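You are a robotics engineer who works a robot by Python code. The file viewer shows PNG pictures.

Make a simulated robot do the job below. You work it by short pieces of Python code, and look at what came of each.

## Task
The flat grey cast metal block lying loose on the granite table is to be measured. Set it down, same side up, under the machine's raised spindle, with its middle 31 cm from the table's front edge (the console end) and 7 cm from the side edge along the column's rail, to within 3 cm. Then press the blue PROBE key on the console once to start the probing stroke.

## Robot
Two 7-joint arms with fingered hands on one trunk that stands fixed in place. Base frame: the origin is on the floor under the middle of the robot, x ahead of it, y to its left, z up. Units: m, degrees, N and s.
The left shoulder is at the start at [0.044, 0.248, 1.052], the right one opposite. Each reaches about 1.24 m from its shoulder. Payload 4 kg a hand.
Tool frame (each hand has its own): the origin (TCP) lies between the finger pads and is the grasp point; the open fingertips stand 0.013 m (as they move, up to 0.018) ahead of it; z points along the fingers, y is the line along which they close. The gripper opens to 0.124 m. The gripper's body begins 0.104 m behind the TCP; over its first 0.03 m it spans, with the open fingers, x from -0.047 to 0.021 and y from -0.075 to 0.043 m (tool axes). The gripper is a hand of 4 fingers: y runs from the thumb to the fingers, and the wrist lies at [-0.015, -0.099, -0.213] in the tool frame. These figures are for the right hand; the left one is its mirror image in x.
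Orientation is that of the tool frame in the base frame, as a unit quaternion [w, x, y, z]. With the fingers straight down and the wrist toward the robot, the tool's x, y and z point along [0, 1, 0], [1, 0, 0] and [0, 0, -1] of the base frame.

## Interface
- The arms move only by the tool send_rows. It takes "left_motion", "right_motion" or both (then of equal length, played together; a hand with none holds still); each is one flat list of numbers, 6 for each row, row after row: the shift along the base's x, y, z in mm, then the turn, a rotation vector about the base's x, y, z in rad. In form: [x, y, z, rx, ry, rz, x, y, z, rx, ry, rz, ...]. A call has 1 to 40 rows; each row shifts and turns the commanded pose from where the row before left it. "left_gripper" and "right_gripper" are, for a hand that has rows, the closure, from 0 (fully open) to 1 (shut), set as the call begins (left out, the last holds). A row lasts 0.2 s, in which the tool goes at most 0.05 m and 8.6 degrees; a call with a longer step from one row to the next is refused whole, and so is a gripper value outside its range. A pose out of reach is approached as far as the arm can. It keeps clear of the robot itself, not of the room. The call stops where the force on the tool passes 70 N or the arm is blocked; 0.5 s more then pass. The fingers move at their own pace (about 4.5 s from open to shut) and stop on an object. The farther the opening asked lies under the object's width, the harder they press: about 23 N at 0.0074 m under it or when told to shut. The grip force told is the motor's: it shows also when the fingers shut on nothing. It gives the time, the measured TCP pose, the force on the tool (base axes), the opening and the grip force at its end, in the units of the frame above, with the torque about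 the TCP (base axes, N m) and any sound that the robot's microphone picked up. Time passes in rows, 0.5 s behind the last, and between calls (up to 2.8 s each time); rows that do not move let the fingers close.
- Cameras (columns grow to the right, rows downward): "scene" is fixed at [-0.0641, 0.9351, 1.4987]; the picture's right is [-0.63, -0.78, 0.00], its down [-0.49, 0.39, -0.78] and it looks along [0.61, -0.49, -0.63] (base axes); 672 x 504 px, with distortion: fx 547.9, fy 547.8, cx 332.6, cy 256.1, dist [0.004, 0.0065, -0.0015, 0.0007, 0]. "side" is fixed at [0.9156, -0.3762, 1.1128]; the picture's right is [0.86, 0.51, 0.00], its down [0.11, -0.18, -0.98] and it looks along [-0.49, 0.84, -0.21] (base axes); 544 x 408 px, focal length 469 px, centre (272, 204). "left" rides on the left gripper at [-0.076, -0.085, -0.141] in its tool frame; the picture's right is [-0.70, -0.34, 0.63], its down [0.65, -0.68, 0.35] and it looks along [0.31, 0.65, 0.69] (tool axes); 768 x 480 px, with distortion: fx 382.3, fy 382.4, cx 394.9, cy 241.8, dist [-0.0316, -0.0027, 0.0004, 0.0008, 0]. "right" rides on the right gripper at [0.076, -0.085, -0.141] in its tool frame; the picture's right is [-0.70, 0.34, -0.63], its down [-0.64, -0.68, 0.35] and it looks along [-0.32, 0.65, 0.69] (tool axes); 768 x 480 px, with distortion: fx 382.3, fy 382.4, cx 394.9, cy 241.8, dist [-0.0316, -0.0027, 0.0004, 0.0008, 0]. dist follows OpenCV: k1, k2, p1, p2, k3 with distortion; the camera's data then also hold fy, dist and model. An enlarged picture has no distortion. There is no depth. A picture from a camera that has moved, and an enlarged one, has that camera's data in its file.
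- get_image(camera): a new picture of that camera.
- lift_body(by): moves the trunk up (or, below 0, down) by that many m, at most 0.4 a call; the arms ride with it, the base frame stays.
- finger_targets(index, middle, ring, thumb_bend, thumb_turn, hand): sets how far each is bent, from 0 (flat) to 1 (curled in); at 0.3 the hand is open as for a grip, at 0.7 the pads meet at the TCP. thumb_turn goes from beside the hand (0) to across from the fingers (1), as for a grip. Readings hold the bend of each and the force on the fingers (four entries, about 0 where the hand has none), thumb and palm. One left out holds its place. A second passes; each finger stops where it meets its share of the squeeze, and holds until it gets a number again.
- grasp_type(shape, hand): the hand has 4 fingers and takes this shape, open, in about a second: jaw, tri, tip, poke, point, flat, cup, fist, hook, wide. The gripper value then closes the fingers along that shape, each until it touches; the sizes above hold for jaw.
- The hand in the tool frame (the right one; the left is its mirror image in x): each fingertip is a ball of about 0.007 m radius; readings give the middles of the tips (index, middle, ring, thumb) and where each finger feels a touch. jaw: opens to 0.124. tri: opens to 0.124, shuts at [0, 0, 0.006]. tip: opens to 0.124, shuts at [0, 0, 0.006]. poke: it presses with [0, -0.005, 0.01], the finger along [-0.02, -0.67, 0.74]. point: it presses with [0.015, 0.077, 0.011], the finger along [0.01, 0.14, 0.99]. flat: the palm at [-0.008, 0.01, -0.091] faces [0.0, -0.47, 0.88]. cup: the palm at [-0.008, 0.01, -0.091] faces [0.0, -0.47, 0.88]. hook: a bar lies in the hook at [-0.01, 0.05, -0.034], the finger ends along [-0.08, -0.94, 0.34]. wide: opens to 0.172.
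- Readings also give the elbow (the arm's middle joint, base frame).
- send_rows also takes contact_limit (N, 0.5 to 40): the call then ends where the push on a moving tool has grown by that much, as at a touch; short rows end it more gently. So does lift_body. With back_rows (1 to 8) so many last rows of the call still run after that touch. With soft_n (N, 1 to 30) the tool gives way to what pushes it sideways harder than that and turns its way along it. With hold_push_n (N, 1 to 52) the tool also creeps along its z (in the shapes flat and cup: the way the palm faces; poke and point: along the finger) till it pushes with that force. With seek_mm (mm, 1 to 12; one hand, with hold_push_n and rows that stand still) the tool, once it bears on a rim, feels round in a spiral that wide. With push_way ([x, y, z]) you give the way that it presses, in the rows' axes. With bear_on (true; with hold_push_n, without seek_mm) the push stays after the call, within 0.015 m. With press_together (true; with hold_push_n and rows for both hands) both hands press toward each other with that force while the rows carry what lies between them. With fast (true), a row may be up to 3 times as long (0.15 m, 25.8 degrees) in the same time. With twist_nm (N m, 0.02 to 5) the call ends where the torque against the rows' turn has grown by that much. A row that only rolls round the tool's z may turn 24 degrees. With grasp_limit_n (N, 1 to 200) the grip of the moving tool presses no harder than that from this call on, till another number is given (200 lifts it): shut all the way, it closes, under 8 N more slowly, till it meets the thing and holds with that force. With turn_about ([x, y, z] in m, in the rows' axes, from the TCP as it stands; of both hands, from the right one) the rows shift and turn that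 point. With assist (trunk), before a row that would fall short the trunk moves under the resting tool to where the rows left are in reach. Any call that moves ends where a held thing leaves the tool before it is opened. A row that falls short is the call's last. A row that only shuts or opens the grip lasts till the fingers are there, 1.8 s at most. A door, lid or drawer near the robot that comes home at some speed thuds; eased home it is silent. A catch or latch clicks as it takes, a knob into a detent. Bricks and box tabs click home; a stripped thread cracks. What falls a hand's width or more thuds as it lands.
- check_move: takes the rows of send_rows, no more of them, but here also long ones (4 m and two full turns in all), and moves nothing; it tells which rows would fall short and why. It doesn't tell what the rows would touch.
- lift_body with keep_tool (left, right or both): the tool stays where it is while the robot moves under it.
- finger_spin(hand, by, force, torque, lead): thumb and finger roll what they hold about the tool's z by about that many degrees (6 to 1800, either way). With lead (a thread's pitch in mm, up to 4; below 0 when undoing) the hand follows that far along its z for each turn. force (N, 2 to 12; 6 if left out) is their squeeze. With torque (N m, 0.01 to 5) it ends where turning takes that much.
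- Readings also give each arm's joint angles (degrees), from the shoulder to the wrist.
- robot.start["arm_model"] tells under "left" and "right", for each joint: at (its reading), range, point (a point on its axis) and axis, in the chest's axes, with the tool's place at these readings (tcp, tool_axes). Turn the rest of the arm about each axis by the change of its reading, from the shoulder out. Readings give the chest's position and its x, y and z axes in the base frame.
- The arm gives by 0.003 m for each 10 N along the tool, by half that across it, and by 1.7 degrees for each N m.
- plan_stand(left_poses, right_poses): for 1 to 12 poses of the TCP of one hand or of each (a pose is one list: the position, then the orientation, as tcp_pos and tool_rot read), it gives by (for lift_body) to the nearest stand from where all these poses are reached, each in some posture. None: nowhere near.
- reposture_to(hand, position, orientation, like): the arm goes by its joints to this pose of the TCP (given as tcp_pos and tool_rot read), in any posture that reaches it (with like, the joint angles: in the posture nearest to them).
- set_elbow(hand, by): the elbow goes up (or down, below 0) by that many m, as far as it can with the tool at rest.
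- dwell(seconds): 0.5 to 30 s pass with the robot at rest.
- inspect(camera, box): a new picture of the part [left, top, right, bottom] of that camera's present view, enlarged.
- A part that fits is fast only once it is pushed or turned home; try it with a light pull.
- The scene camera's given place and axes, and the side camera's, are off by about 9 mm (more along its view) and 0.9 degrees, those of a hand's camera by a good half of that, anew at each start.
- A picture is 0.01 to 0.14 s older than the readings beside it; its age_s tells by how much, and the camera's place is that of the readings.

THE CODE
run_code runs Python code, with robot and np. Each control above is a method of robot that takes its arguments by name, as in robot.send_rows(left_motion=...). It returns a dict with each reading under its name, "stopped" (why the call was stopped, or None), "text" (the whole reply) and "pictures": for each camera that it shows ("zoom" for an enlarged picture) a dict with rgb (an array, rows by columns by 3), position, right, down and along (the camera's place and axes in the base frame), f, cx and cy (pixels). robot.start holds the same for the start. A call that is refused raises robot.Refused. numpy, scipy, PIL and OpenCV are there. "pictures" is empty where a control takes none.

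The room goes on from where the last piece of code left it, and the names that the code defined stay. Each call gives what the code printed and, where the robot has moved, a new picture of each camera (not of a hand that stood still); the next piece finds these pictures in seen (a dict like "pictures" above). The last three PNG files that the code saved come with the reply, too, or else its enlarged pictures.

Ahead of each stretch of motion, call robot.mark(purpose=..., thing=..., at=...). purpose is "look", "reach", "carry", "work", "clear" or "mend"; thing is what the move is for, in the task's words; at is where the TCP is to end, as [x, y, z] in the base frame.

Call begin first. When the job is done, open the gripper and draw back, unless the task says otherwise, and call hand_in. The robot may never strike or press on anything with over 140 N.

Request:
begin()

```text
The code runs in /workdir/runs/start0.
time_s: 0.0
left_tcp_pos: [0.6062, 0.6388, 1.0717]
left_tool_rot: [-0.001, 0.706, 0.708, 0.0]
left_contact_force: [-0.5, 0.5, 0.3]
left_moment: [0.02, 0.01, 0.02]
left_width: 0.1235
left_finger_force: 0.1
left_shape: jaw
left_bend: [0.3, 0.3, 0.3, 0.3, 0.98]
left_finger forces: [0.1, 0.0, 0.0, 0.1, 0.0, 0.0]
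left_fingertips: [[-0.0084, 0.0686, 0.0053], [0.0095, 0.0697, 0.0041], [0.0261, 0.07, -0.0005], [0.0002, -0.0687, 0.0008]]
left_joint angles: [50.5, 81.2, -6.5, 107.2, 80.7, -90.2, 17.9]
left_elbow: [0.1274, 0.7612, 1.0123]
right_tcp_pos: [0.7428, 0.1504, 1.0601]
right_tool_rot: [0.0, 0.707, 0.708, -0.002]
right_contact_force: [-0.5, -1.2, 0.0]
right_moment: [-0.02, 0.0, 0.0]
right_width: 0.1238
right_finger_force: 0.1
right_shape: jaw
right_bend: [0.3, 0.3, 0.3, 0.3, 0.98]
right_finger forces: [0.0, 0.0, 0.0, 0.0, 0.1, 0.0]
right_fingertips: [[0.0075, 0.0688, 0.0047], [-0.009, 0.069, 0.0052], [-0.0265, 0.07, 0.0004], [-0.0009, -0.0686, 0.0003]]
right_joint angles: [112.1, 13.0, -79.9, 93.3, -113.6, 95.0, -102.9]
right_elbow: [0.5435, -0.3267, 1.1721]
trunk travel left (down, up): [-0.216, 0.261]
chest position: [0.0089, 0.0047, 1.0568]
chest axes: [[0.9858, -0.0004, -0.1682], [-0.0004, 1.0, -0.0044], [0.1682, 0.0044, 0.9857]]
at 0 s; pictures: scene, right, left, side
```

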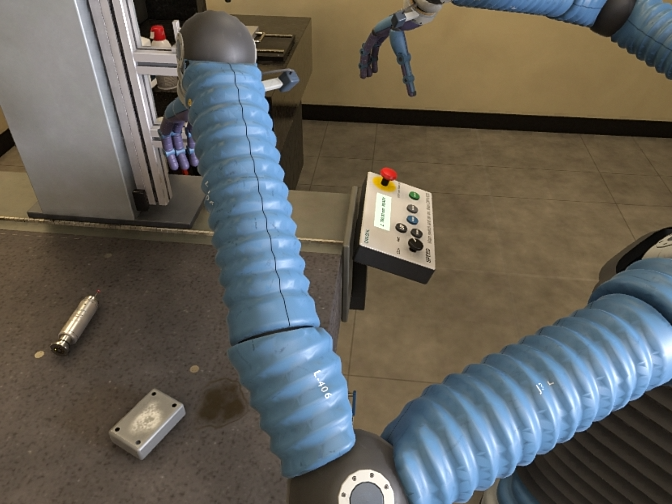

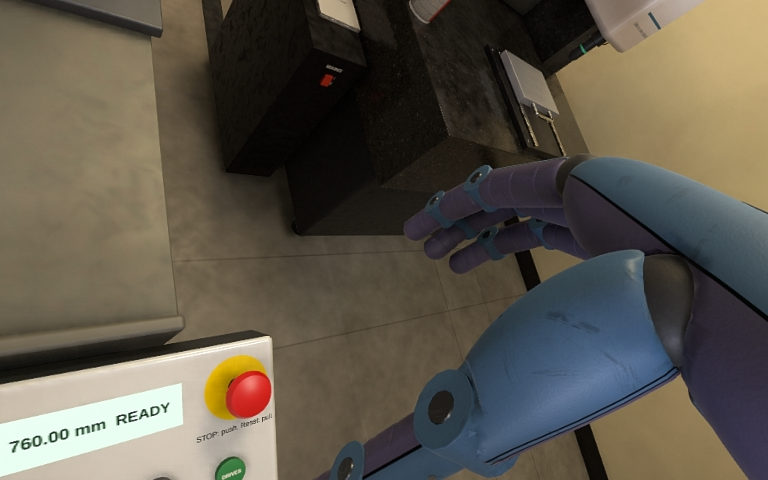

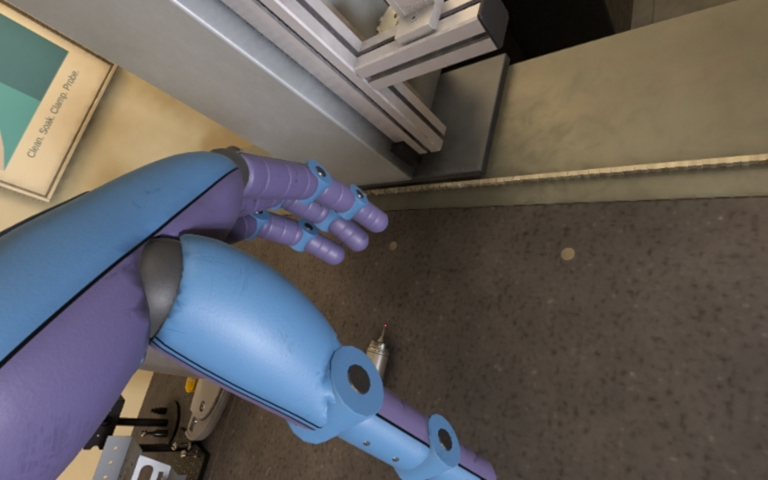

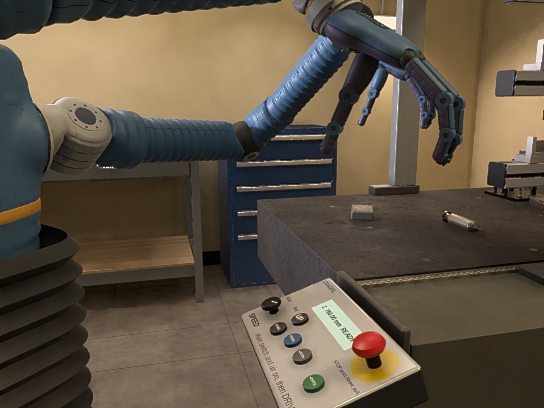

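```python
from PIL import Image
import cv2
print(robot.start.keys())
for k,v in robot.start['pictures'].items():
    print(k,{a:b for a,b in v.items() if a!='rgb'})
    Image.fromarray(v['rgb']).resize((v['rgb'].shape[1]*2,v['rgb'].shape[0]*2),Image.LANCZOS).save(f'start_{k}.png')
print(robot.start['arm_model'])
```

```text
dict_keys(['stopped', 'text', 'time_s', 'left_tcp_pos', 'left_tool_rot', 'left_contact_force', 'left_moment', 'left_width', 'left_finger_force', 'left_shape', 'left_bend', 'left_finger forces', 'left_fingertips', 'left_joint angles', 'left_elbow', 'right_tcp_pos', 'right_tool_rot', 'right_contact_force', 'right_moment', 'right_width', 'right_finger_force', 'right_shape', 'right_bend', 'right_finger forces', 'right_fingertips', 'right_joint angles', 'right_elbow', 'trunk travel left (down, up)', 'chest position', 'chest axes', 'pictures', 'arm_model'])
scene {'position': array([-0.0641,  0.9351,  1.4987]), 'right': array([-0.627, -0.779,  0.   ]), 'down': array([-0.4894,  0.3939, -0.7781]), 'along': array([ 0.6061, -0.4878, -0.6282]), 'f': 547.9, 'cx': 332.6, 'cy': 256.1, 'fy': 547.8, 'dist': array([ 0.004 ,  0.0065, -0.0015,  0.0007,  0.    ]), 'model': 'radial', 'age_s': 0.095}
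right {'position': array([0.6595, 0.226 , 1.2021]), 'right': array([ 0.3393, -0.6957,  0.6331]), 'down': array([-0.6817, -0.6457, -0.3442]), 'along': array([ 0.6482, -0.3148, -0.6933]), 'f': 382.3, 'cx': 394.9, 'cy': 241.8, 'fy': 382.4, 'dist': array([-0.0316, -0.0027,  0.0004,  0.0008,  0.    ]), 'model': 'radial', 'age_s': 0.026}
left {'position': array([0.5209, 0.5631, 1.2138]), 'right': array([-0.3366, -0.6977, -0.6325]), 'down': array([-0.6836,  0.643 , -0.3455]), 'along': array([ 0.6476,  0.3161, -0.6933]), 'f': 382.3, 'cx': 394.9, 'cy': 241.8, 'fy': 382.4, 'dist': array([-0.0316, -0.0027,  0.0004,  0.0008,  0.    ]), 'model': 'radial', 'age_s': 0.026}
side {'position': array([ 0.9156, -0.3762,  1.1128]), 'right': array([0.8626, 0.5059, 0.    ]), 'down': array([ 0.1083, -0.1846, -0.9768]), 'along': array([-0.4942,  0.8426, -0.214 ]), 'f': 468.8, 'cx': 272.0, 'cy': 204.0, 'age_s': 0.09}
{'left': {'at': [50.48, 81.23, -6.47, 107.2, 80.72, -90.21, 17.87], 'range': [[-66.0, 170.0], [-23.0, 147.0], [-147.0, 147.0], [2.0, 144.0], [-164.0, 164.0], [-115.0, 115.0], [-172.0, 172.0]], 'point': [[0.0344, 0.1581, 0.002], [0.0343, 0.2434, 0.0024], [0.0526, 0.3977, -0.012], [0.1214, 0.7569, -0.0199], [0.2328, 0.7434, 0.0912], [0.4444, 0.6418, 0.318], [0.4845, 0.6422, 0.2805]], 'axis': [[0.0007, -1.0, -0.0044], [0.6325, -0.0029, 0.7745], [-0.1173, -0.9888, 0.0921], [0.6894, -0.1478, -0.7091], [-0.6481, 0.3112, -0.695], [-0.2079, -0.9503, -0.2316], [-0.7302, -0.0067, 0.6832]], 'slides': [False, False, False, False, False, False, False], 'tcp': [0.5786, 0.6286, 0.1249], 'tool_axes': [[-0.0019, 1.0, 0.0078], [0.9851, 0.0005, 0.172], [0.1719, 0.0081, -0.9851]]}, 'right': {'at': [112.14, 13.02, -79.88, 93.26, -113.59, 95.05, -102.89], 'range': [[-66.0, 170.0], [-23.0, 147.0], [-147.0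, 147.0], [2.0, 144.0], [-164.0, 164.0], [-115.0, 115.0], [-172.0, 172.0]], 'point': [[0.0346, -0.1674, 0.0006], [0.0347, -0.2527, 0.0003], [0.1752, -0.288, 0.0581], [0.5081, -0.3353, 0.2021], [0.5544, -0.1927, 0.2515], [0.5824, 0.1238, 0.3264], [0.6226, 0.1242, 0.2888]], 'axis': [[0.0007, -1.0, -0.0044], [0.3814, 0.0043, -0.9244], [0.9008, -0.2262, 0.3706], [-0.4119, -0.1754, 0.8942], [0.0857, 0.9695, 0.2296], [-0.6666, 0.2271, -0.71], [0.7301, 0.0066, -0.6833]], 'slides': [False, False, False, False, False, False, False], 'tcp': [0.7166, 0.1405, 0.1335], 'tool_axes': [[-0.0019, 1.0, 0.0075], [0.9851, 0.0006, 0.1718], [0.1718, 0.0078, -0.9851]]}}
at 0 s; pictures: start_right.png, start_left.png, start_side.png
```

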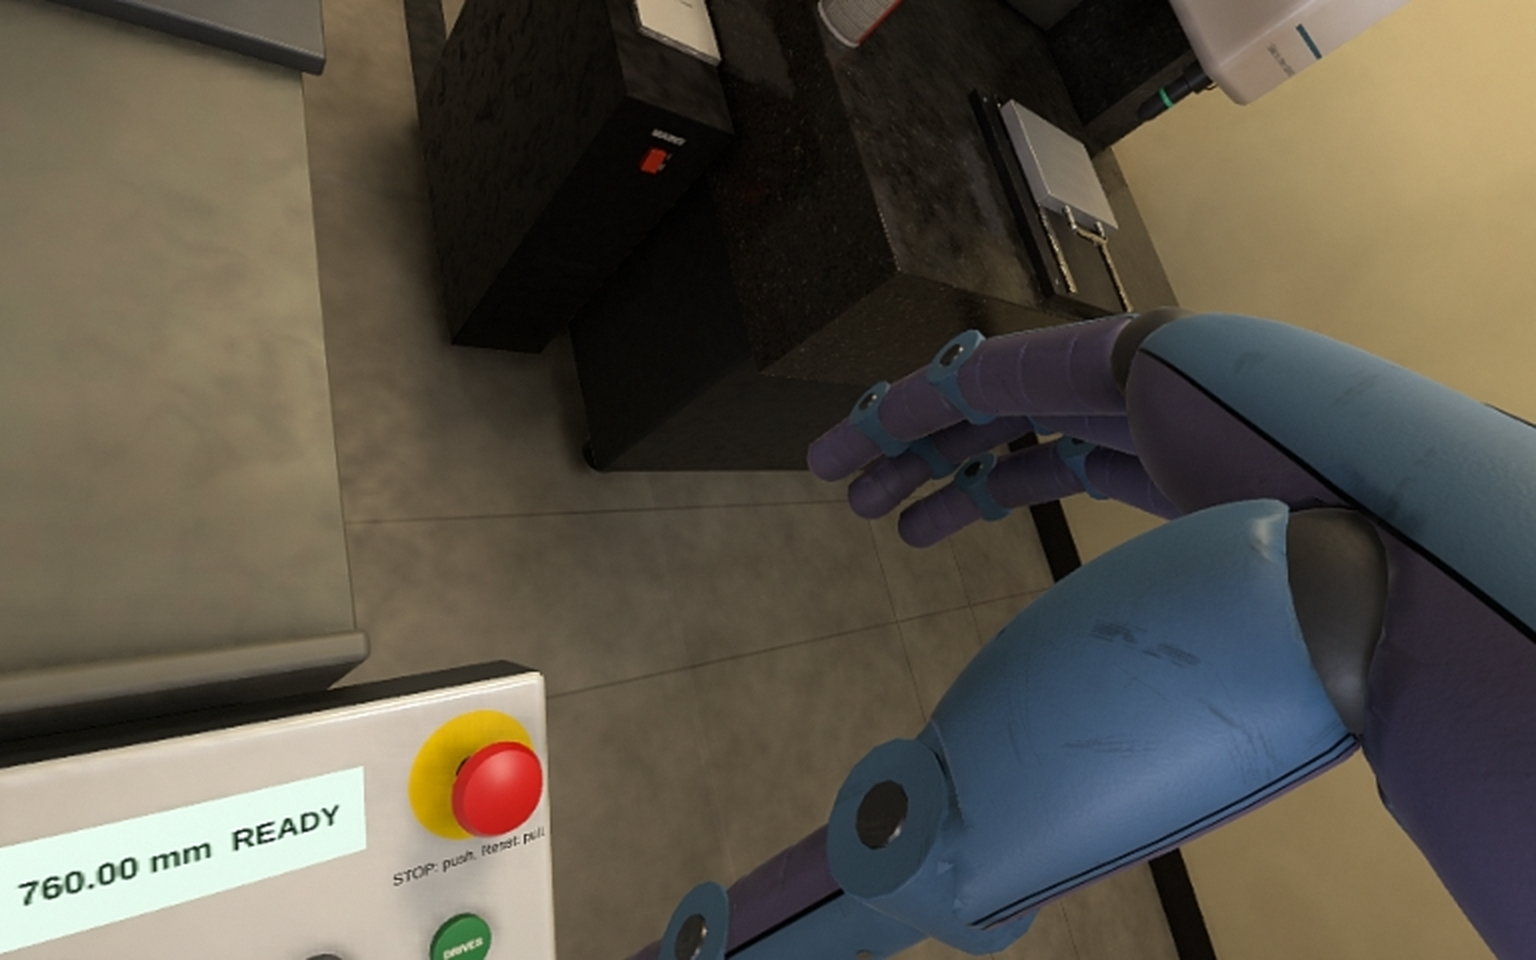

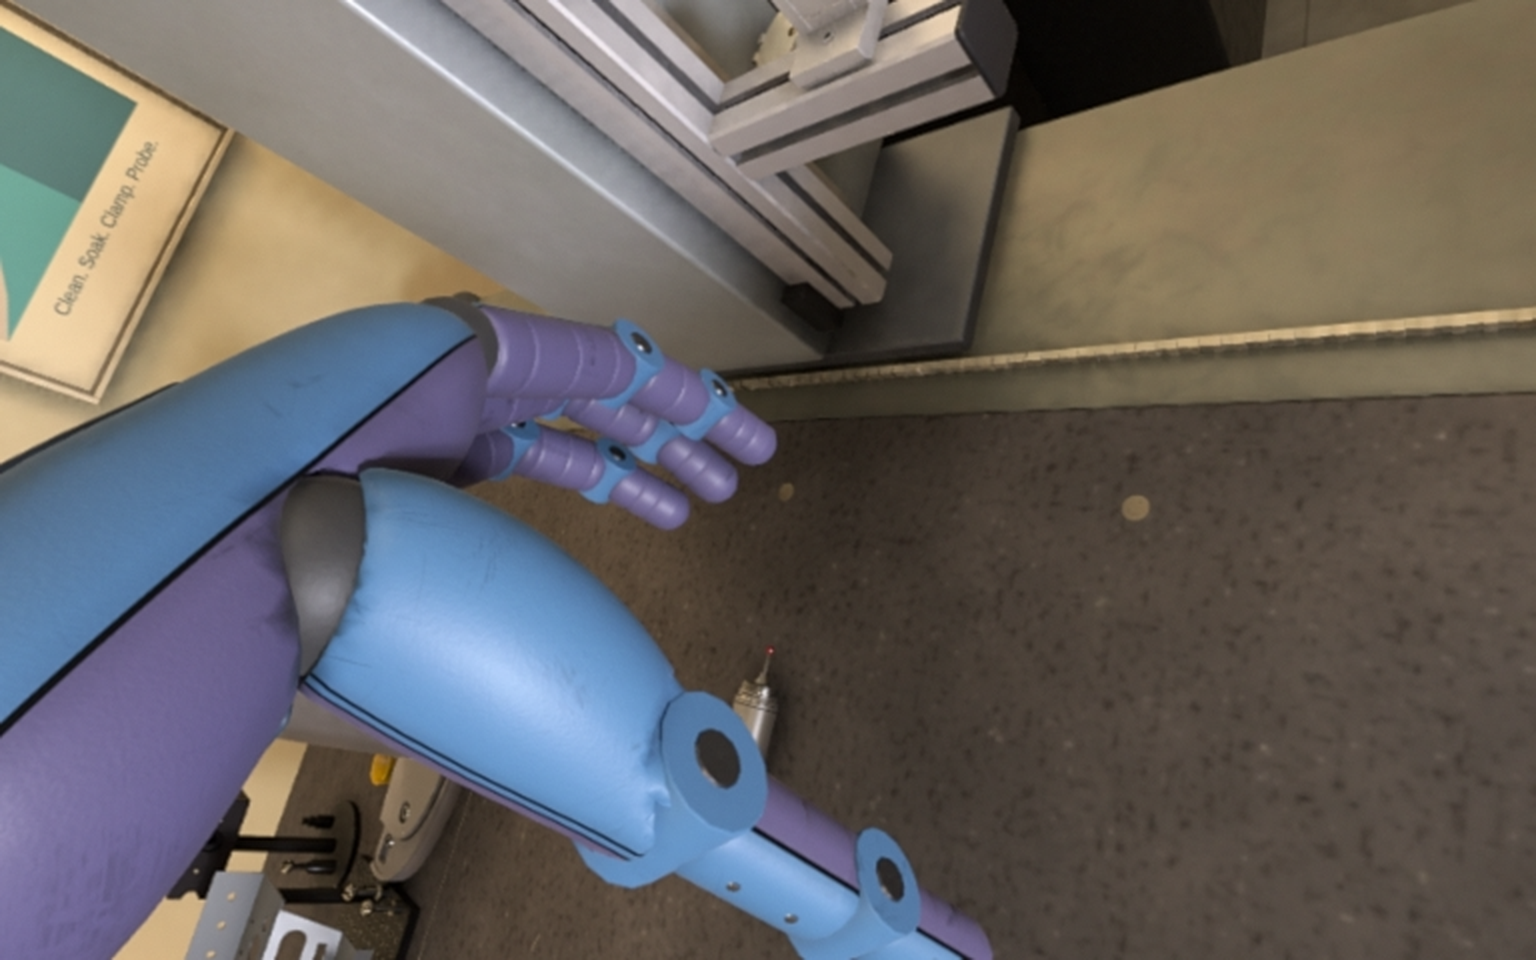

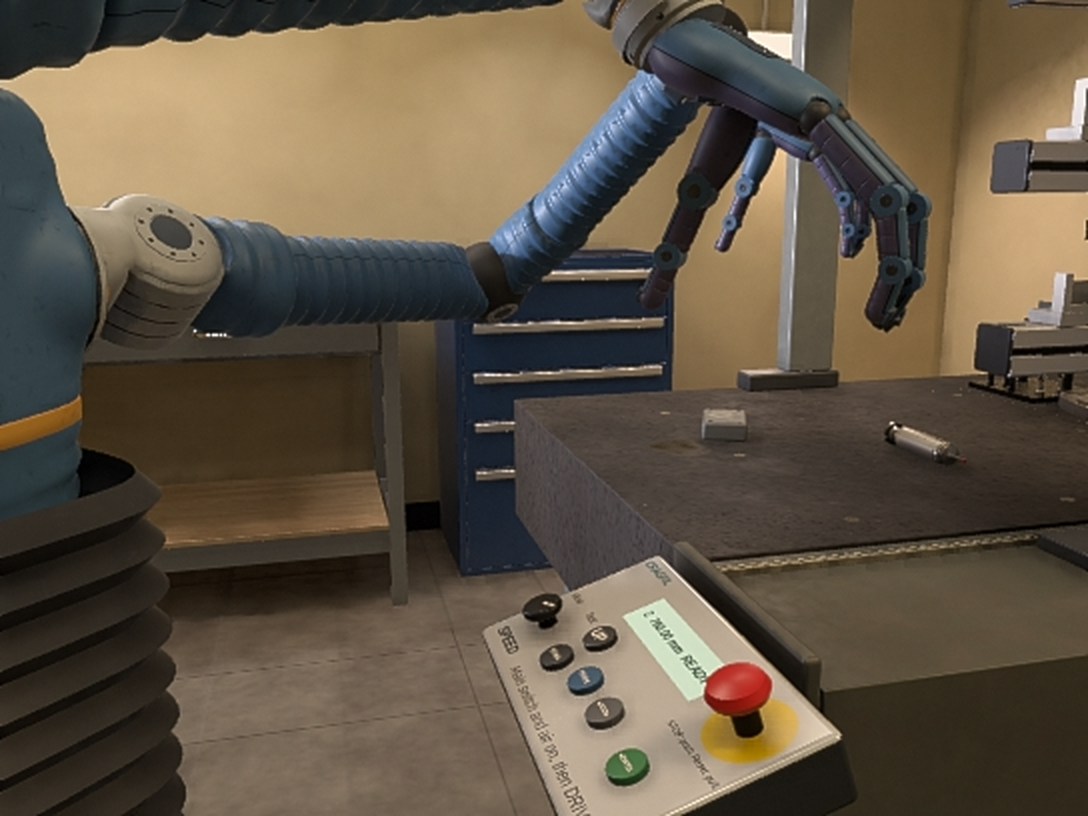

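View /workdir/runs/start0/start_scene.png

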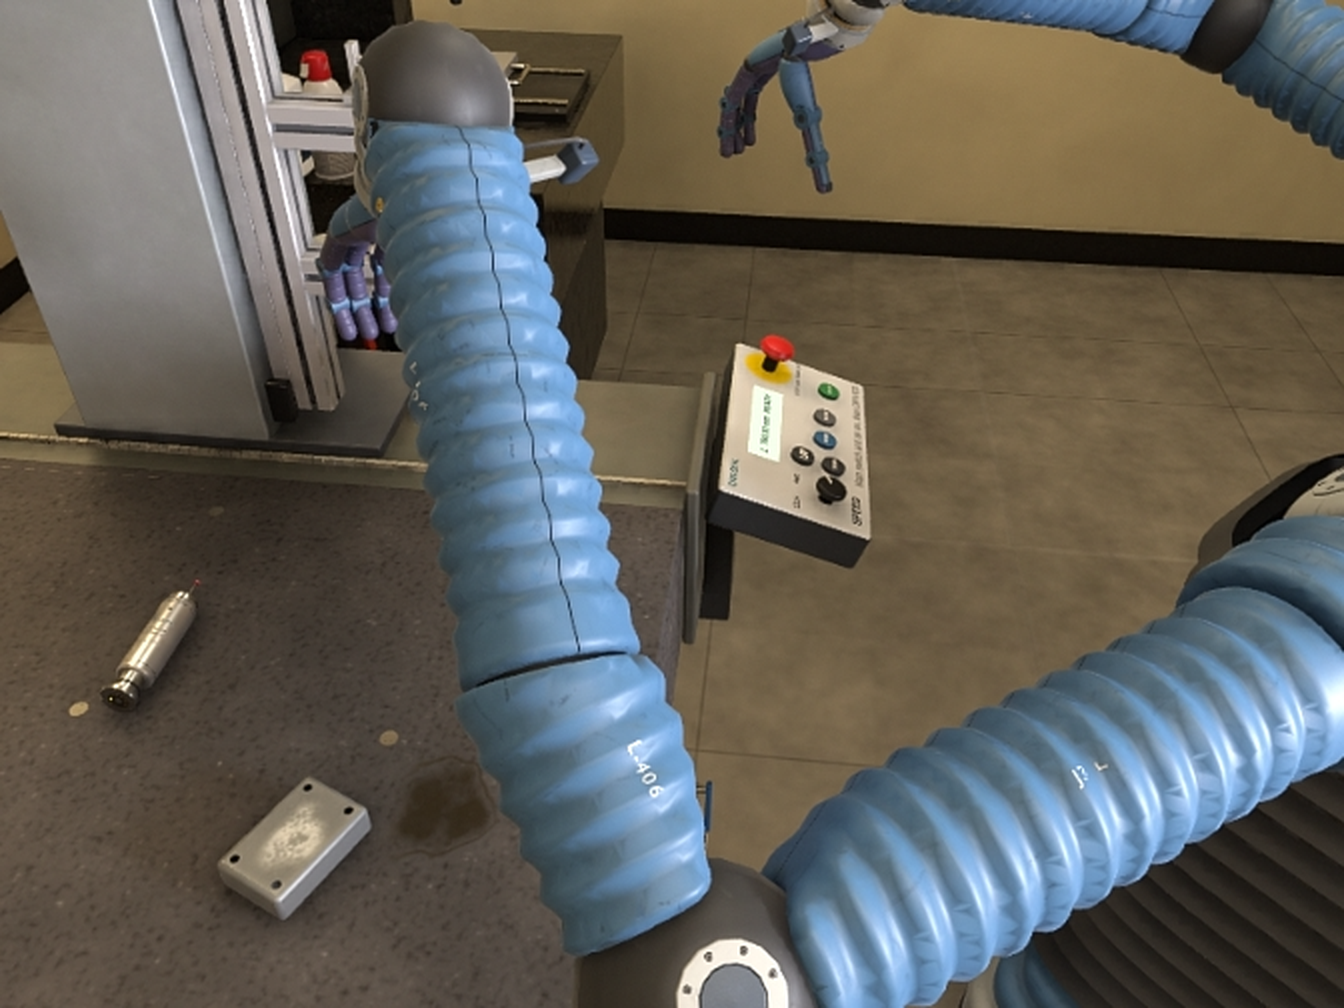

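```python
Z={}
def zoom(cam,box,name):
    r=robot.inspect(camera=cam,box=box)
    p=r['pictures']['zoom']
    Z[name]=p
    Image.fromarray(p['rgb']).save(name+'.png')
    print(name,p['rgb'].shape,{a:b for a,b in p.items() if a!='rgb'})
    return p
zoom('scene',[90,370,210,470],'z_scene_block')
zoom('side',[325,185,405,245],'z_side_block')
zoom('scene',[335,160,455,295],'z_scene_console')
```

```text
z_scene_block (506, 672, 3) {'position': array([-0.0641,  0.9351,  1.4987]), 'right': array([-0.627, -0.779,  0.   ]), 'down': array([-0.4894,  0.3939, -0.7781]), 'along': array([ 0.6061, -0.4878, -0.6282]), 'f': 2764.8, 'cx': 1257.9, 'cy': -575.5, 'age_s': 0.095}
z_side_block (408, 544, 3) {'position': array([ 0.9156, -0.3762,  1.1128]), 'right': array([0.8626, 0.5059, 0.    ]), 'down': array([ 0.1083, -0.1846, -0.9768]), 'along': array([-0.4942,  0.8426, -0.214 ]), 'f': 3188.0, 'cx': -360.4, 'cy': 129.2, 'age_s': 0.09}
z_scene_console (506, 672, 3) {'position': array([-0.0641,  0.9351,  1.4987]), 'right': array([-0.627, -0.779,  0.   ]), 'down': array([-0.4894,  0.3939, -0.7781]), 'along': array([ 0.6061, -0.4878, -0.6282]), 'f': 2052.0, 'cx': 102.4, 'cy': 359.7, 'age_s': 0.095}
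at 0 s; pictures: z_scene_block.png, z_side_block.png, z_scene_console.png
```

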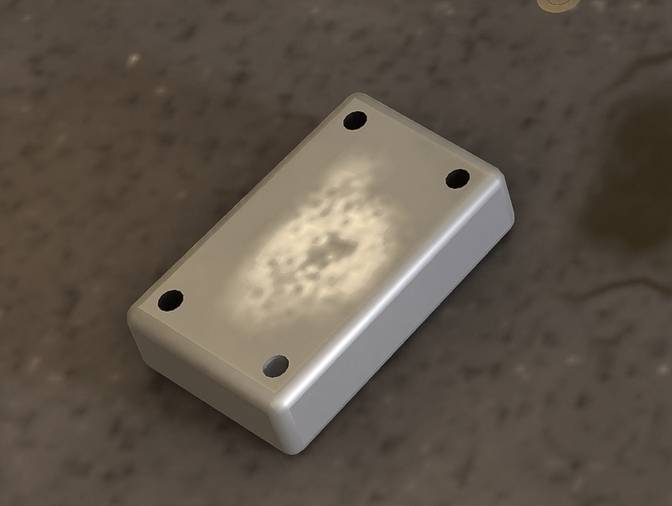

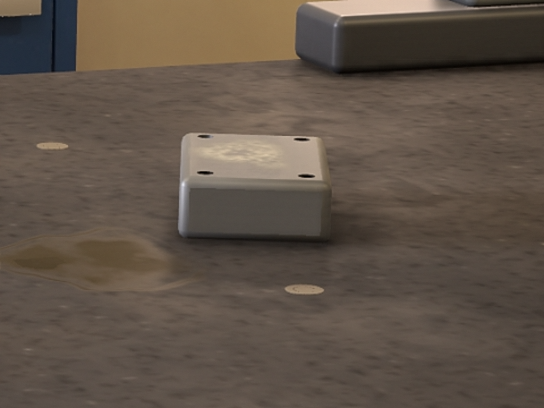

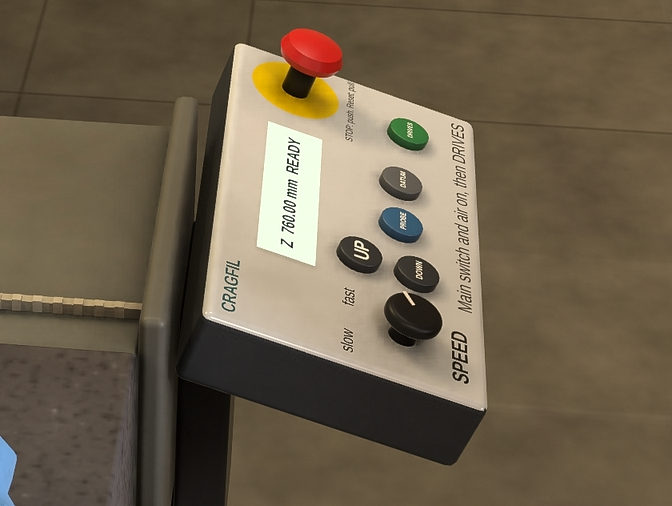

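```python
zoom('side',[235,268,425,408],'z_side_console')
zoom('side',[245,180,425,315],'z_side_front')
zoom('side',[394,180,544,292],'z_side_probe')
```

```text
z_side_console (408, 544, 3) {'position': array([ 0.9156, -0.3762,  1.1128]), 'right': array([0.8626, 0.5059, 0.    ]), 'down': array([ 0.1083, -0.1846, -0.9768]), 'along': array([-0.4942,  0.8426, -0.214 ]), 'f': 1342.3, 'cx': 105.9, 'cy': -176.1, 'age_s': 0.09}
z_side_front (408, 544, 3) {'position': array([ 0.9156, -0.3762,  1.1128]), 'right': array([0.8626, 0.5059, 0.    ]), 'down': array([ 0.1083, -0.1846, -0.9768]), 'along': array([-0.4942,  0.8426, -0.214 ]), 'f': 1416.9, 'cx': 81.6, 'cy': 72.5, 'age_s': 0.09}
z_side_probe (408, 544, 3) {'position': array([ 0.9156, -0.3762,  1.1128]), 'right': array([0.8626, 0.5059, 0.    ]), 'down': array([ 0.1083, -0.1846, -0.9768]), 'along': array([-0.4942,  0.8426, -0.214 ]), 'f': 1700.2, 'cx': -442.5, 'cy': 87.9, 'age_s': 0.09}
at 0 s; pictures: z_side_console.png, z_side_front.png, z_side_probe.png
```

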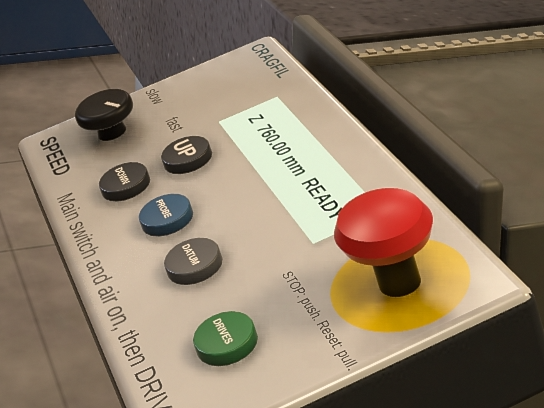

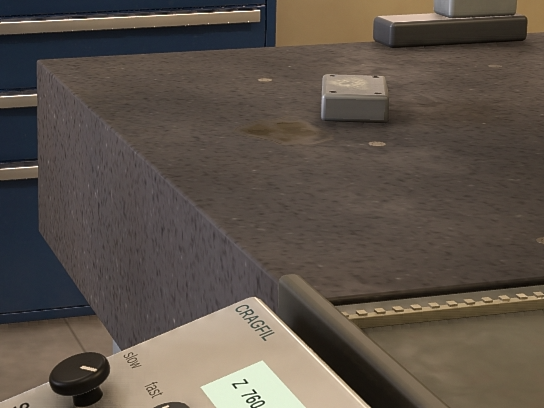

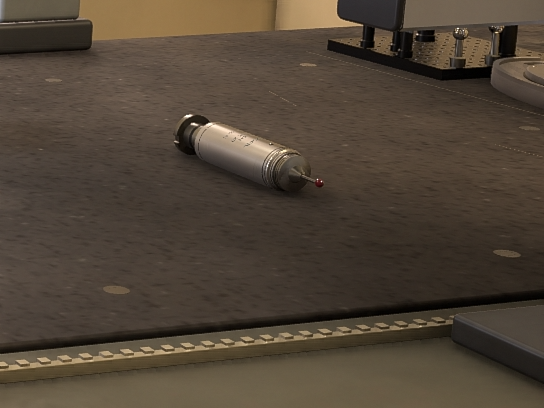

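```python
zoom('scene',[0,205,220,385],'z_scene_probe')
zoom('left',[340,160,620,380],'z_left_probe')
zoom('right',[0,290,300,480],'z_right_console')
```

```text
z_scene_probe (506, 672, 3) {'position': array([-0.0641,  0.9351,  1.4987]), 'right': array([-0.627, -0.779,  0.   ]), 'down': array([-0.4894,  0.3939, -0.7781]), 'along': array([ 0.6061, -0.4878, -0.6282]), 'f': 1537.7, 'cx': 953.9, 'cy': 143.3, 'age_s': 0.095}
z_left_probe (480, 768, 3) {'position': array([0.5209, 0.5631, 1.2138]), 'right': array([-0.3366, -0.6977, -0.6325]), 'down': array([-0.6836,  0.643 , -0.3455]), 'along': array([ 0.6476,  0.3161, -0.6933]), 'f': 822.8, 'cx': 197.6, 'cy': 178.2, 'age_s': 0.026}
z_right_console (480, 768, 3) {'position': array([0.6595, 0.226 , 1.2021]), 'right': array([ 0.3393, -0.6957,  0.6331]), 'down': array([-0.6817, -0.6457, -0.3442]), 'along': array([ 0.6482, -0.3148, -0.6933]), 'f': 895.2, 'cx': 988.4, 'cy': -113.3, 'age_s': 0.026}
at 0 s; pictures: z_scene_probe.png, z_left_probe.png, z_right_console.png
```

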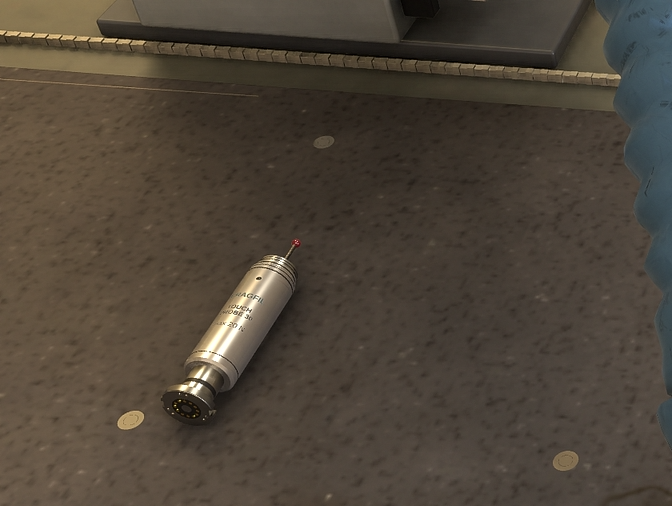

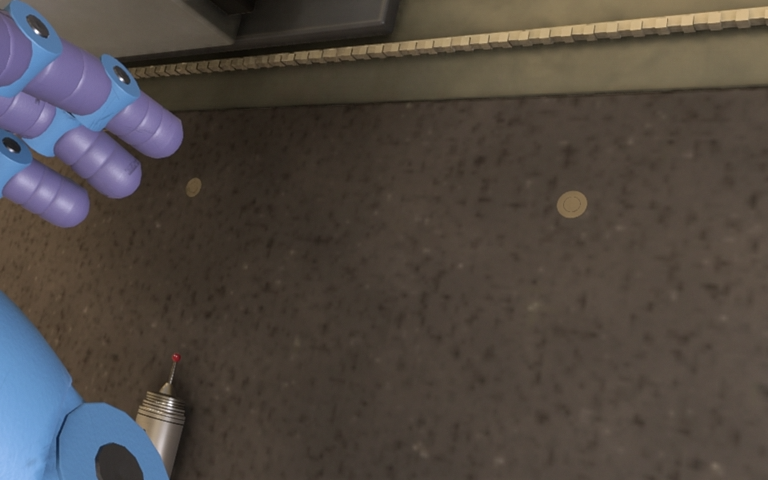

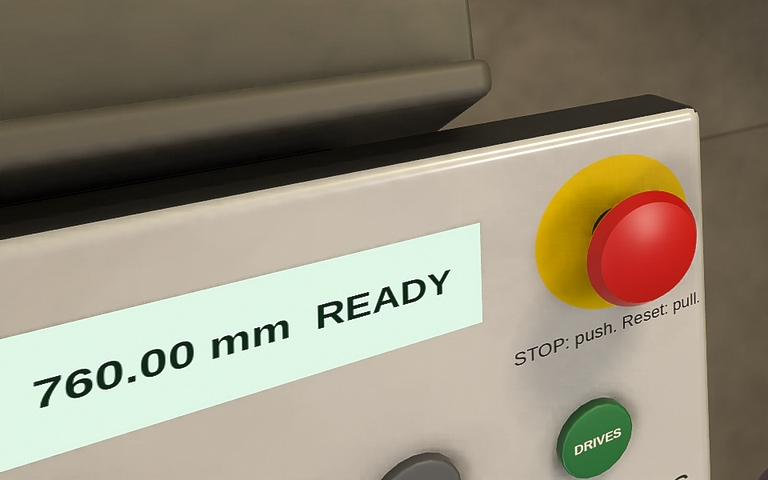

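```python
from scipy.spatial.transform import Rotation as Rot
np.set_printoptions(precision=4,suppress=True,linewidth=160)
S=robot.start['pictures']
def normpt(p,uv):
    u,v=uv
    if 'dist' in p and p.get('dist') is not None:
        K=np.array([[p['f'],0,p['cx']],[0,p.get('fy',p['f']),p['cy']],[0,0,1]])
        x,y=cv2.undistortPoints(np.array([[[u,v]]],float),K,np.array(p['dist']))[0,0]
    else:
        x=(u-p['cx'])/p['f']; y=(v-p['cy'])/p['f']
    return np.array([x,y])
def ray(p,uv):
    x,y=normpt(p,uv)
    d=x*p['right']+y*p['down']+p['along']
    return np.array(p['position']),d/np.linalg.norm(d)
def tri(obs):
    A=np.zeros((3,3));b=np.zeros(3);rs=[]
    for p,uv in obs:
        o,d=ray(p,uv);M=np.eye(3)-np.outer(d,d);A+=M;b+=M@o;rs.append((o,M))
    X=np.linalg.solve(A,b)
    return X,[round(float(np.linalg.norm(M@(X-o))),4) for o,M in rs]
def onz(p,uv,z):
    o,d=ray(p,uv);return o+d*(z-o[2])/d[2]
OBS={
'H1':[('z_scene_block',(355,120)),('z_side_block',(306,175.5))],
'H2':[('z_scene_block',(457.5,178.5)),('z_side_block',(205,173))],
'H3':[('z_scene_block',(275.5,366)),('z_side_block',(205,136))],
'H4':[('z_scene_block',(170.5,300)),('z_side_block',(301,139.5))],
'A':[('z_scene_probe',(565.5,461)),('z_side_block',(304,289))],
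'B':[('z_scene_probe',(323.5,142)),('z_left_probe',(193.5,187)),('z_side_probe',(507,253.5))],
'C':[('z_left_probe',(572,204)),('z_side_probe',(116,290))],
'ruby':[('z_scene_probe',(296,243)),('z_left_probe',(176,357.5)),('z_side_probe',(319.5,182.5))],
'drives':[('z_scene_console',(409,131)),('z_side_console',(224,332)),('z_right_console',(597,441))],
'probe':[('z_scene_console',(402,221)),('z_side_console',(164.5,210))],
'datum':[('z_scene_console',(402,180)),('z_side_console',(191.5,256))],
'd_tr':[('z_scene_console',(269,121)),('z_right_console',(480,223))],
'd_br':[('z_scene_console',(325,137)),('z_side_console',(315,243)),('z_right_console',(482,322))],
'd_bl':[('z_scene_console',(315,267)),('z_side_console',(219,121))],
'd_tl':[('z_scene_console',(257,246)),('z_side_console',(277,97))],
}
for k,o in OBS.items():
    print(k,*tri([(Z[n],uv) for n,uv in o]))
zoom('scene',[345,45,435,110],'z_scene_rh')
zoom('scene',[150,130,215,180],'z_scene_lh')
zoom('side',[310,90,475,180],'z_side_h')
```

```text
H1 [0.5124 0.8262 0.8181] [0.007, 0.007]
H2 [0.4747 0.8119 0.8176] [0.0075, 0.0075]
H3 [0.4497 0.8791 0.8172] [0.0074, 0.0074]
H4 [0.4876 0.8932 0.8173] [0.0068, 0.0068]
A [0.5385 0.7494 0.7927] [0.0075, 0.0075]
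B [0.9084 0.7525 0.7963] [0.0078, 0.007, 0.0053]
C [0.7233 0.5718 0.7945] [0.0023, 0.0023]
ruby [0.7954 0.8107 0.811 ] [0.0076, 0.0069, 0.0064]
drives [0.692  0.0811 0.7821] [0.0068, 0.0114, 0.005]
probe [0.626  0.157  0.7829] [0.0091, 0.0091]
datum [0.6573 0.1251 0.783 ] [0.0089, 0.0089]
d_tr [0.7242 0.1701 0.808 ] [0.0026, 0.0026]
d_br [0.706  0.146  0.7957] [0.0084, 0.0117, 0.0051]
d_bl [0.6154 0.2405 0.7937] [0.0093, 0.0093]
d_tl [0.6408 0.2625 0.8047] [0.0087, 0.0087]
z_scene_rh (506, 672, 3) {'position': array([-0.0641,  0.9351,  1.4987]), 'right': array([-0.627, -0.779,  0.   ]), 'down': array([-0.4894,  0.3939, -0.7781]), 'along': array([ 0.6061, -0.4878, -0.6282]), 'f': 4094.8, 'cx': -92.0, 'cy': 1584.6, 'age_s': 0.095}
z_scene_lh (506, 672, 3) {'position': array([-0.0641,  0.9351,  1.4987]), 'right': array([-0.627, -0.779,  0.   ]), 'down': array([-0.4894,  0.3939, -0.7781]), 'along': array([ 0.6061, -0.4878, -0.6282]), 'f': 5547.5, 'cx': 1855.2, 'cy': 1274.9, 'age_s': 0.095}
z_side_h (408, 544, 3) {'position': array([ 0.9156, -0.3762,  1.1128]), 'right': array([0.8626, 0.5059, 0.    ]), 'down': array([ 0.1083, -0.1846, -0.9768]), 'along': array([-0.4942,  0.8426, -0.214 ]), 'f': 1545.7, 'cx': -125.3, 'cy': 431.5, 'age_s': 0.09}
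at 0 s; pictures: z_scene_rh.png, z_scene_lh.png, z_side_h.png
```

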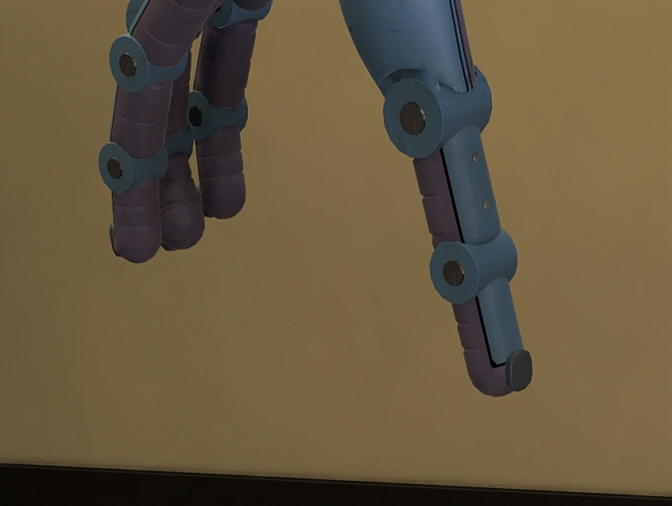

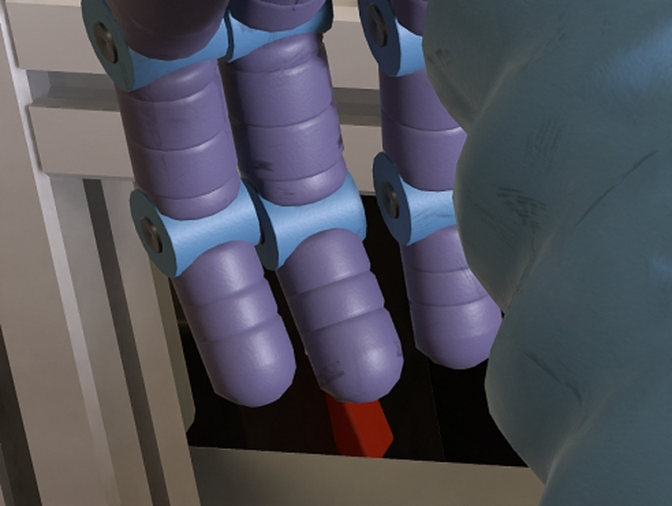

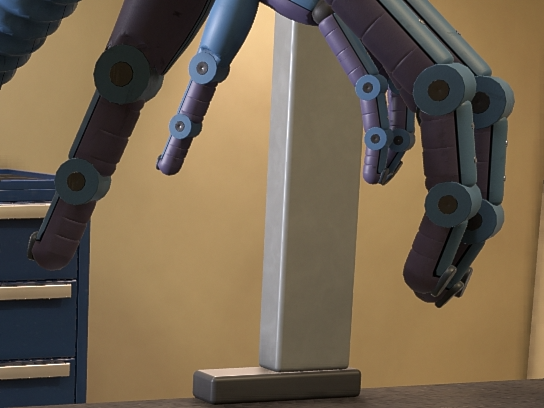

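```python
zoom('left',[290,180,410,280],'z_left_f')
zoom('right',[385,190,505,290],'z_right_f')
zoom('scene',[290,220,370,370],'z_scene_corner')
```

```text
z_left_f (480, 768, 3) {'position': array([0.5209, 0.5631, 1.2138]), 'right': array([-0.3366, -0.6977, -0.6325]), 'down': array([-0.6836,  0.643 , -0.3455]), 'along': array([ 0.6476,  0.3161, -0.6933]), 'f': 1828.4, 'cx': 599.6, 'cy': 296.6, 'age_s': 0.026}
z_right_f (480, 768, 3) {'position': array([0.6595, 0.226 , 1.2021]), 'right': array([ 0.3393, -0.6957,  0.6331]), 'down': array([-0.6817, -0.6457, -0.3442]), 'along': array([ 0.6482, -0.3148, -0.6933]), 'f': 1830.0, 'cx': 143.5, 'cy': 248.6, 'age_s': 0.026}
z_scene_corner (506, 672, 3) {'position': array([-0.0641,  0.9351,  1.4987]), 'right': array([-0.627, -0.779,  0.   ]), 'down': array([-0.4894,  0.3939, -0.7781]), 'along': array([ 0.6061, -0.4878, -0.6282]), 'f': 1845.2, 'cx': 344.8, 'cy': 121.5, 'age_s': 0.095}
at 0 s; pictures: z_left_f.png, z_right_f.png, z_scene_corner.png
```

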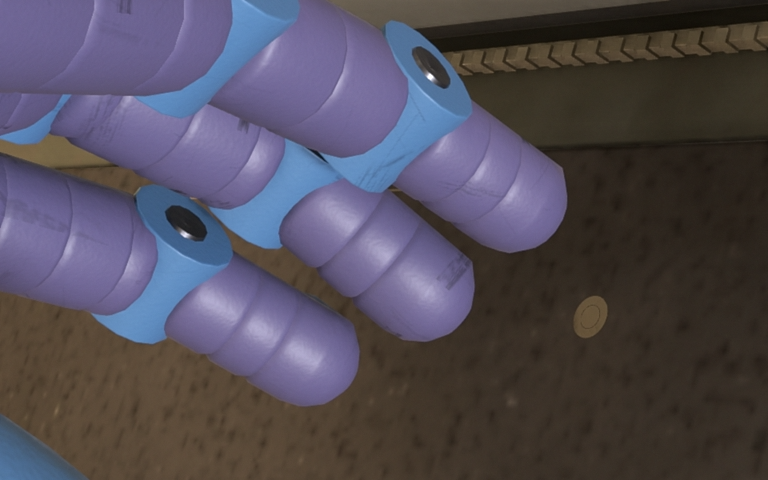

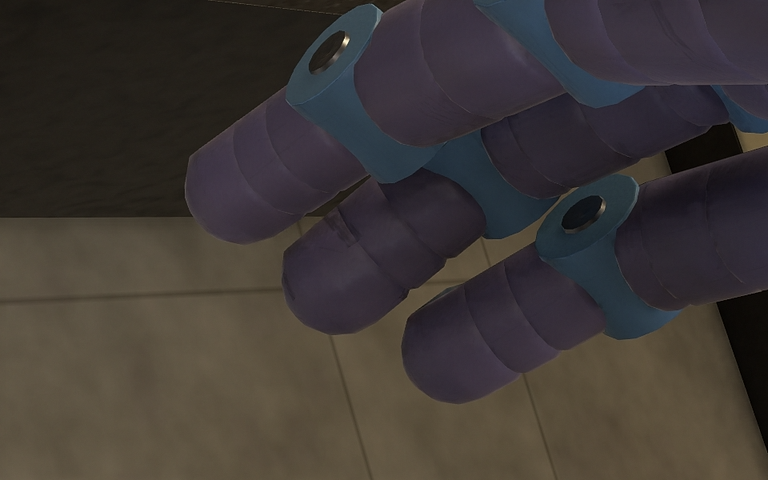

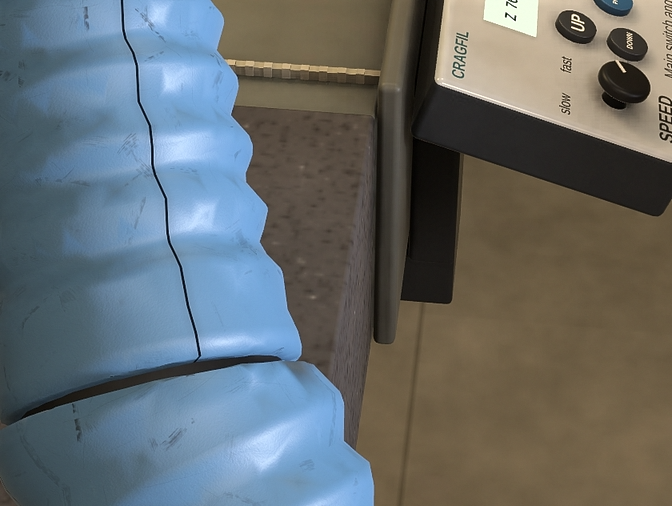

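```python
from scipy.optimize import least_squares
def q2R(q): return Rot.from_quat([q[1],q[2],q[3],q[0]]).as_matrix()
def R2q(R):
    q=Rot.from_matrix(R).as_quat(); return [q[3],q[0],q[1],q[2]]
st=robot.start
def tips(r,h): return np.array(r[h+'_tcp_pos'])+np.array(r[h+'_fingertips'])@q2R(r[h+'_tool_rot']).T
TL,TR=tips(st,'left'),tips(st,'right')
KN=[('z_scene_rh',(137,241),TR[0]),('z_scene_rh',(182,228),TR[1]),('z_scene_rh',(224,198),TR[2]),('z_scene_rh',(490,373),TR[3]),
('z_scene_lh',(251,362),TL[2]),('z_scene_lh',(358,359),TL[1]),('z_scene_lh',(456,325),TL[0]),
('z_side_h',(52,250),TR[3]),('z_side_h',(169,165),TL[3]),('z_side_h',(423,274),TR[2]),('z_side_h',(373,174),TL[0]),
('z_left_f',(513,199),TL[0]),('z_left_f',(420,287),TL[1]),('z_left_f',(306,353),TL[2]),
('z_right_f',(239,190),TR[0]),('z_right_f',(336,281),TR[1]),('z_right_f',(456,350),TR[2])]
cams=['scene','side','left','right']
def camof(n): return n.split('_')[1]
def corr(p,c):
    R=np.stack([p['right'],p['down'],p['along']],1)
    R2=R@Rot.from_rotvec(c[3:]).as_matrix()
    q=dict(p); q['position']=np.array(p['position'])+R@c[:3]; q['right'],q['down'],q['along']=R2.T
    return q
def proj(p,X):
    d=np.array(X)-p['position']; return np.array([d@p['right'],d@p['down']])/(d@p['along']), d@p['along']
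def pix(p,X):
    n,_=proj(p,X)
    if p.get('dist') is not None:
        K=np.array([[p['f'],0,p['cx']],[0,p.get('fy',p['f']),p['cy']],[0,0,1]])
        return cv2.projectPoints(np.array([[n[0],n[1],1.]]),np.zeros(3),np.zeros(3),K,np.array(p['dist']))[0][0,0]
    return n*p['f']+[p['cx'],p['cy']]
SAMEZ=[['A','B','C'],['H1','H2','H3','H4']]
def bundle():
    keys=list(OBS)
    x0=np.concatenate([np.zeros(24)]+[tri([(Z[n],uv) for n,uv in OBS[k]])[0] for k in keys])
    def res(x):
        C={c:x[6*i:6*i+6] for i,c in enumerate(cams)}
        P={k:x[24+3*i:27+3*i] for i,k in enumerate(keys)}
        r=[]
        for c in cams:
            s=1 if c in('scene','side') else .55
            r+=list(C[c][:3]/(s*np.array([.005,.005,.008])))+list(C[c][3:]/(s*np.radians(.55)))
        cache={}
        def g(n):
            if n not in cache: cache[n]=corr(Z[n],C[camof(n)])
            return cache[n]
        for k in keys:
            for n,uv in OBS[k]:
                m,d=proj(g(n),P[k]); r+=list((m-normpt(Z[n],uv))/np.hypot(1.3/Z[n]['f'],0.0002 if camof(n) in('scene','side') else 0.0015))
        for n,uv,X in KN:
            m,d=proj(g(n),X); r+=list((m-normpt(Z[n],uv))*d/0.0012)
        for grp in SAMEZ:
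            z=np.array([P[k][2] for k in grp]); r+=list((z-z.mean())/0.0003)
        return np.array(r)
    s=least_squares(res,x0)
    C={c:s.x[6*i:6*i+6] for i,c in enumerate(cams)}
    P={k:s.x[24+3*i:27+3*i] for i,k in enumerate(keys)}
    cov=np.linalg.inv(s.jac.T@s.jac); sd=np.sqrt(np.diag(cov))
    print('cost',2*s.cost,len(s.fun)-len(s.x),'max',np.abs(s.fun).max())
    for c in cams: print(c,C[c][:3]*1000,np.degrees(C[c][3:]))
    for i,k in enumerate(keys): print(k,P[k],sd[24+3*i:27+3*i]*1000)
    return C,P
C,P=bundle()
def cz(n): return corr(Z[n],C[camof(n)])
zt=np.mean([P[k][2] for k in 'ABC']); print('table z',zt)
side_pts=[onz(cz(n),uv,zt) for n,uv in [('z_scene_corner',(237,106)),('z_scene_corner',(365,114)),('z_scene_probe',(20,69)),('z_scene_probe',(610,111)),('z_left_probe',(185,111)),('z_left_probe',(760,87)),('z_side_front',(335,298)),('z_side_front',(540,277)),('z_side_probe',(5,348)),('z_side_probe',(540,292))]]
front_pts=[onz(cz(n),uv,zt) for n,uv in [('z_scene_corner',(367,116)),('z_scene_corner',(331,365)),('z_side_front',(41,61)),('z_side_front',(272,277)),('z_side_front',(150,164))]]
print(np.array(side_pts));print(np.array(front_pts))
```

```text
cost 34.55467224544258 64 max 1.9543592942697248
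scene [-4.5275  2.5346  0.5832] [ 0.0925 -0.1786 -0.3353]
side [-2.5011 -1.313  -2.8224] [ 0.2538 -0.6589  0.2452]
left [ 3.5268  0.6945 -3.7532] [-0.1424  0.1064  0.1921]
right [-4.695  -1.5191  8.5992] [ 0.1001 -0.0243 -0.2166]
H1 [0.4987 0.8313 0.8252] [1.2096 1.151  1.3936]
H2 [0.4611 0.8167 0.8251] [1.2241 1.1224 1.3997]
H3 [0.4357 0.8825 0.8251] [1.3084 1.2351 1.4272]
H4 [0.4733 0.897  0.8251] [1.2893 1.2832 1.4209]
A [0.5255 0.7555 0.799 ] [1.1624 1.2057 1.2839]
B [0.8986 0.7551 0.7989] [1.4724 1.4782 1.2944]
C [0.7122 0.5681 0.799 ] [1.1149 1.5498 1.2796]
ruby [0.7856 0.8126 0.8138] [1.2979 1.4303 1.4448]
drives [0.6919 0.0849 0.7833] [1.0616 1.3526 1.3724]
probe [0.621  0.1625 0.7849] [1.1155 1.4768 1.3077]
datum [0.6527 0.1307 0.7847] [1.1184 1.4869 1.3307]
d_tr [0.73   0.174  0.8065] [1.2346 1.3227 1.7271]
d_br [0.7054 0.15   0.7971] [1.0289 1.226  1.2844]
d_bl [0.6088 0.2474 0.7963] [1.0878 1.386  1.2386]
d_tl [0.6336 0.2704 0.8073] [1.0655 1.3338 1.1948]
table z 0.7989967413469934
[[0.6675 0.4409 0.799 ]
 [0.6132 0.3846 0.799 ]
 [1.1305 0.9047 0.799 ]
 [0.8031 0.5752 0.799 ]
 [0.9624 0.733  0.799 ]
 [0.7029 0.472  0.799 ]
 [0.6261 0.3962 0.799 ]
 [0.7247 0.495  0.799 ]
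 [0.6845 0.4469 0.799 ]
 [0.9177 0.6825 0.799 ]]
[[0.6109 0.3849 0.799 ]
 [0.462  0.5295 0.799 ]
 [0.0845 0.9117 0.799 ]
 [0.5784 0.4107 0.799 ]
 [0.3869 0.6036 0.799 ]]
at 0 s; pictures: none, as the robot has not moved
```

```python
sp=np.array(side_pts)[:8,:2]; fp=np.array(front_pts)[:,:2]
ang=np.arctan(np.polyfit(sp[:,0],sp[:,1],1)[0]); print(np.degrees(ang), np.degrees(np.arctan(np.polyfit(fp[:,0],fp[:,1],1)[0])))
U=np.array([np.cos(ang),np.sin(ang),0]);V=np.array([-np.sin(ang),np.cos(ang),0])
corner=U*np.mean(fp@U[:2])+V*np.mean(sp@V[:2])+[0,0,zt]
target=corner+0.31*U+0.07*V
print(corner,target)
def tab(X): d=np.array(X)-corner; return np.array([d@U,d@V,d[2]])
for c in ['scene','side','left']:
    p=corr(S[c],C[c]); im=cv2.resize(S[c]['rgb'],None,fx=2,fy=2,interpolation=cv2.INTER_CUBIC).copy()
    for h in np.arange(0,0.8,0.05):
        n,d=proj(p,target+[0,0,h])
        if d>0 and np.abs(n).max()<1.2:
            uv=pix(p,target+[0,0,h])*2
            cv2.circle(im,(int(uv[0]),int(uv[1])),4,(0,255,0),-1); cv2.putText(im,'%.2f'%h,(int(uv[0])+6,int(uv[1])),0,0.5,(0,255,0),1)
    Image.fromarray(im).save(f'ov_{c}.png')
bc=np.mean([P[k] for k in ['H1','H2','H3','H4']],0)
e=(P['H1']-P['H2']+P['H4']-P['H3']); l=(P['H4']-P['H1']+P['H3']-P['H2'])
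print(bc,np.degrees(np.arctan2(e[1],e[0])),np.degrees(np.arctan2(l[1],l[0])))
e/=np.linalg.norm(e); l/=np.linalg.norm(l)
for uv,z in [((240,202),bc[2]-.002),((430,130),bc[2]-.002),((405,343),zt+.001),((215,408),zt+.001)]:
    X=onz(cz('z_scene_block'),uv,z)-bc; print(X@e,X@l)
```

```text
45.13297197100981 -45.1811486676
[0.6114 0.3821 0.799 ] [0.7805 0.6512 0.799 ]
[0.4672 0.8569 0.8251] 21.100239995966692 111.09068021159474
0.029234640973985593 0.0016792832061309293
-4.499067435387586e-05 -0.04469677001330542
-0.029823176230945426 0.002699511524980687
0.001120984875407315 0.044648202543278274
at 0 s; pictures: ov_scene.png, ov_side.png, ov_left.png
```

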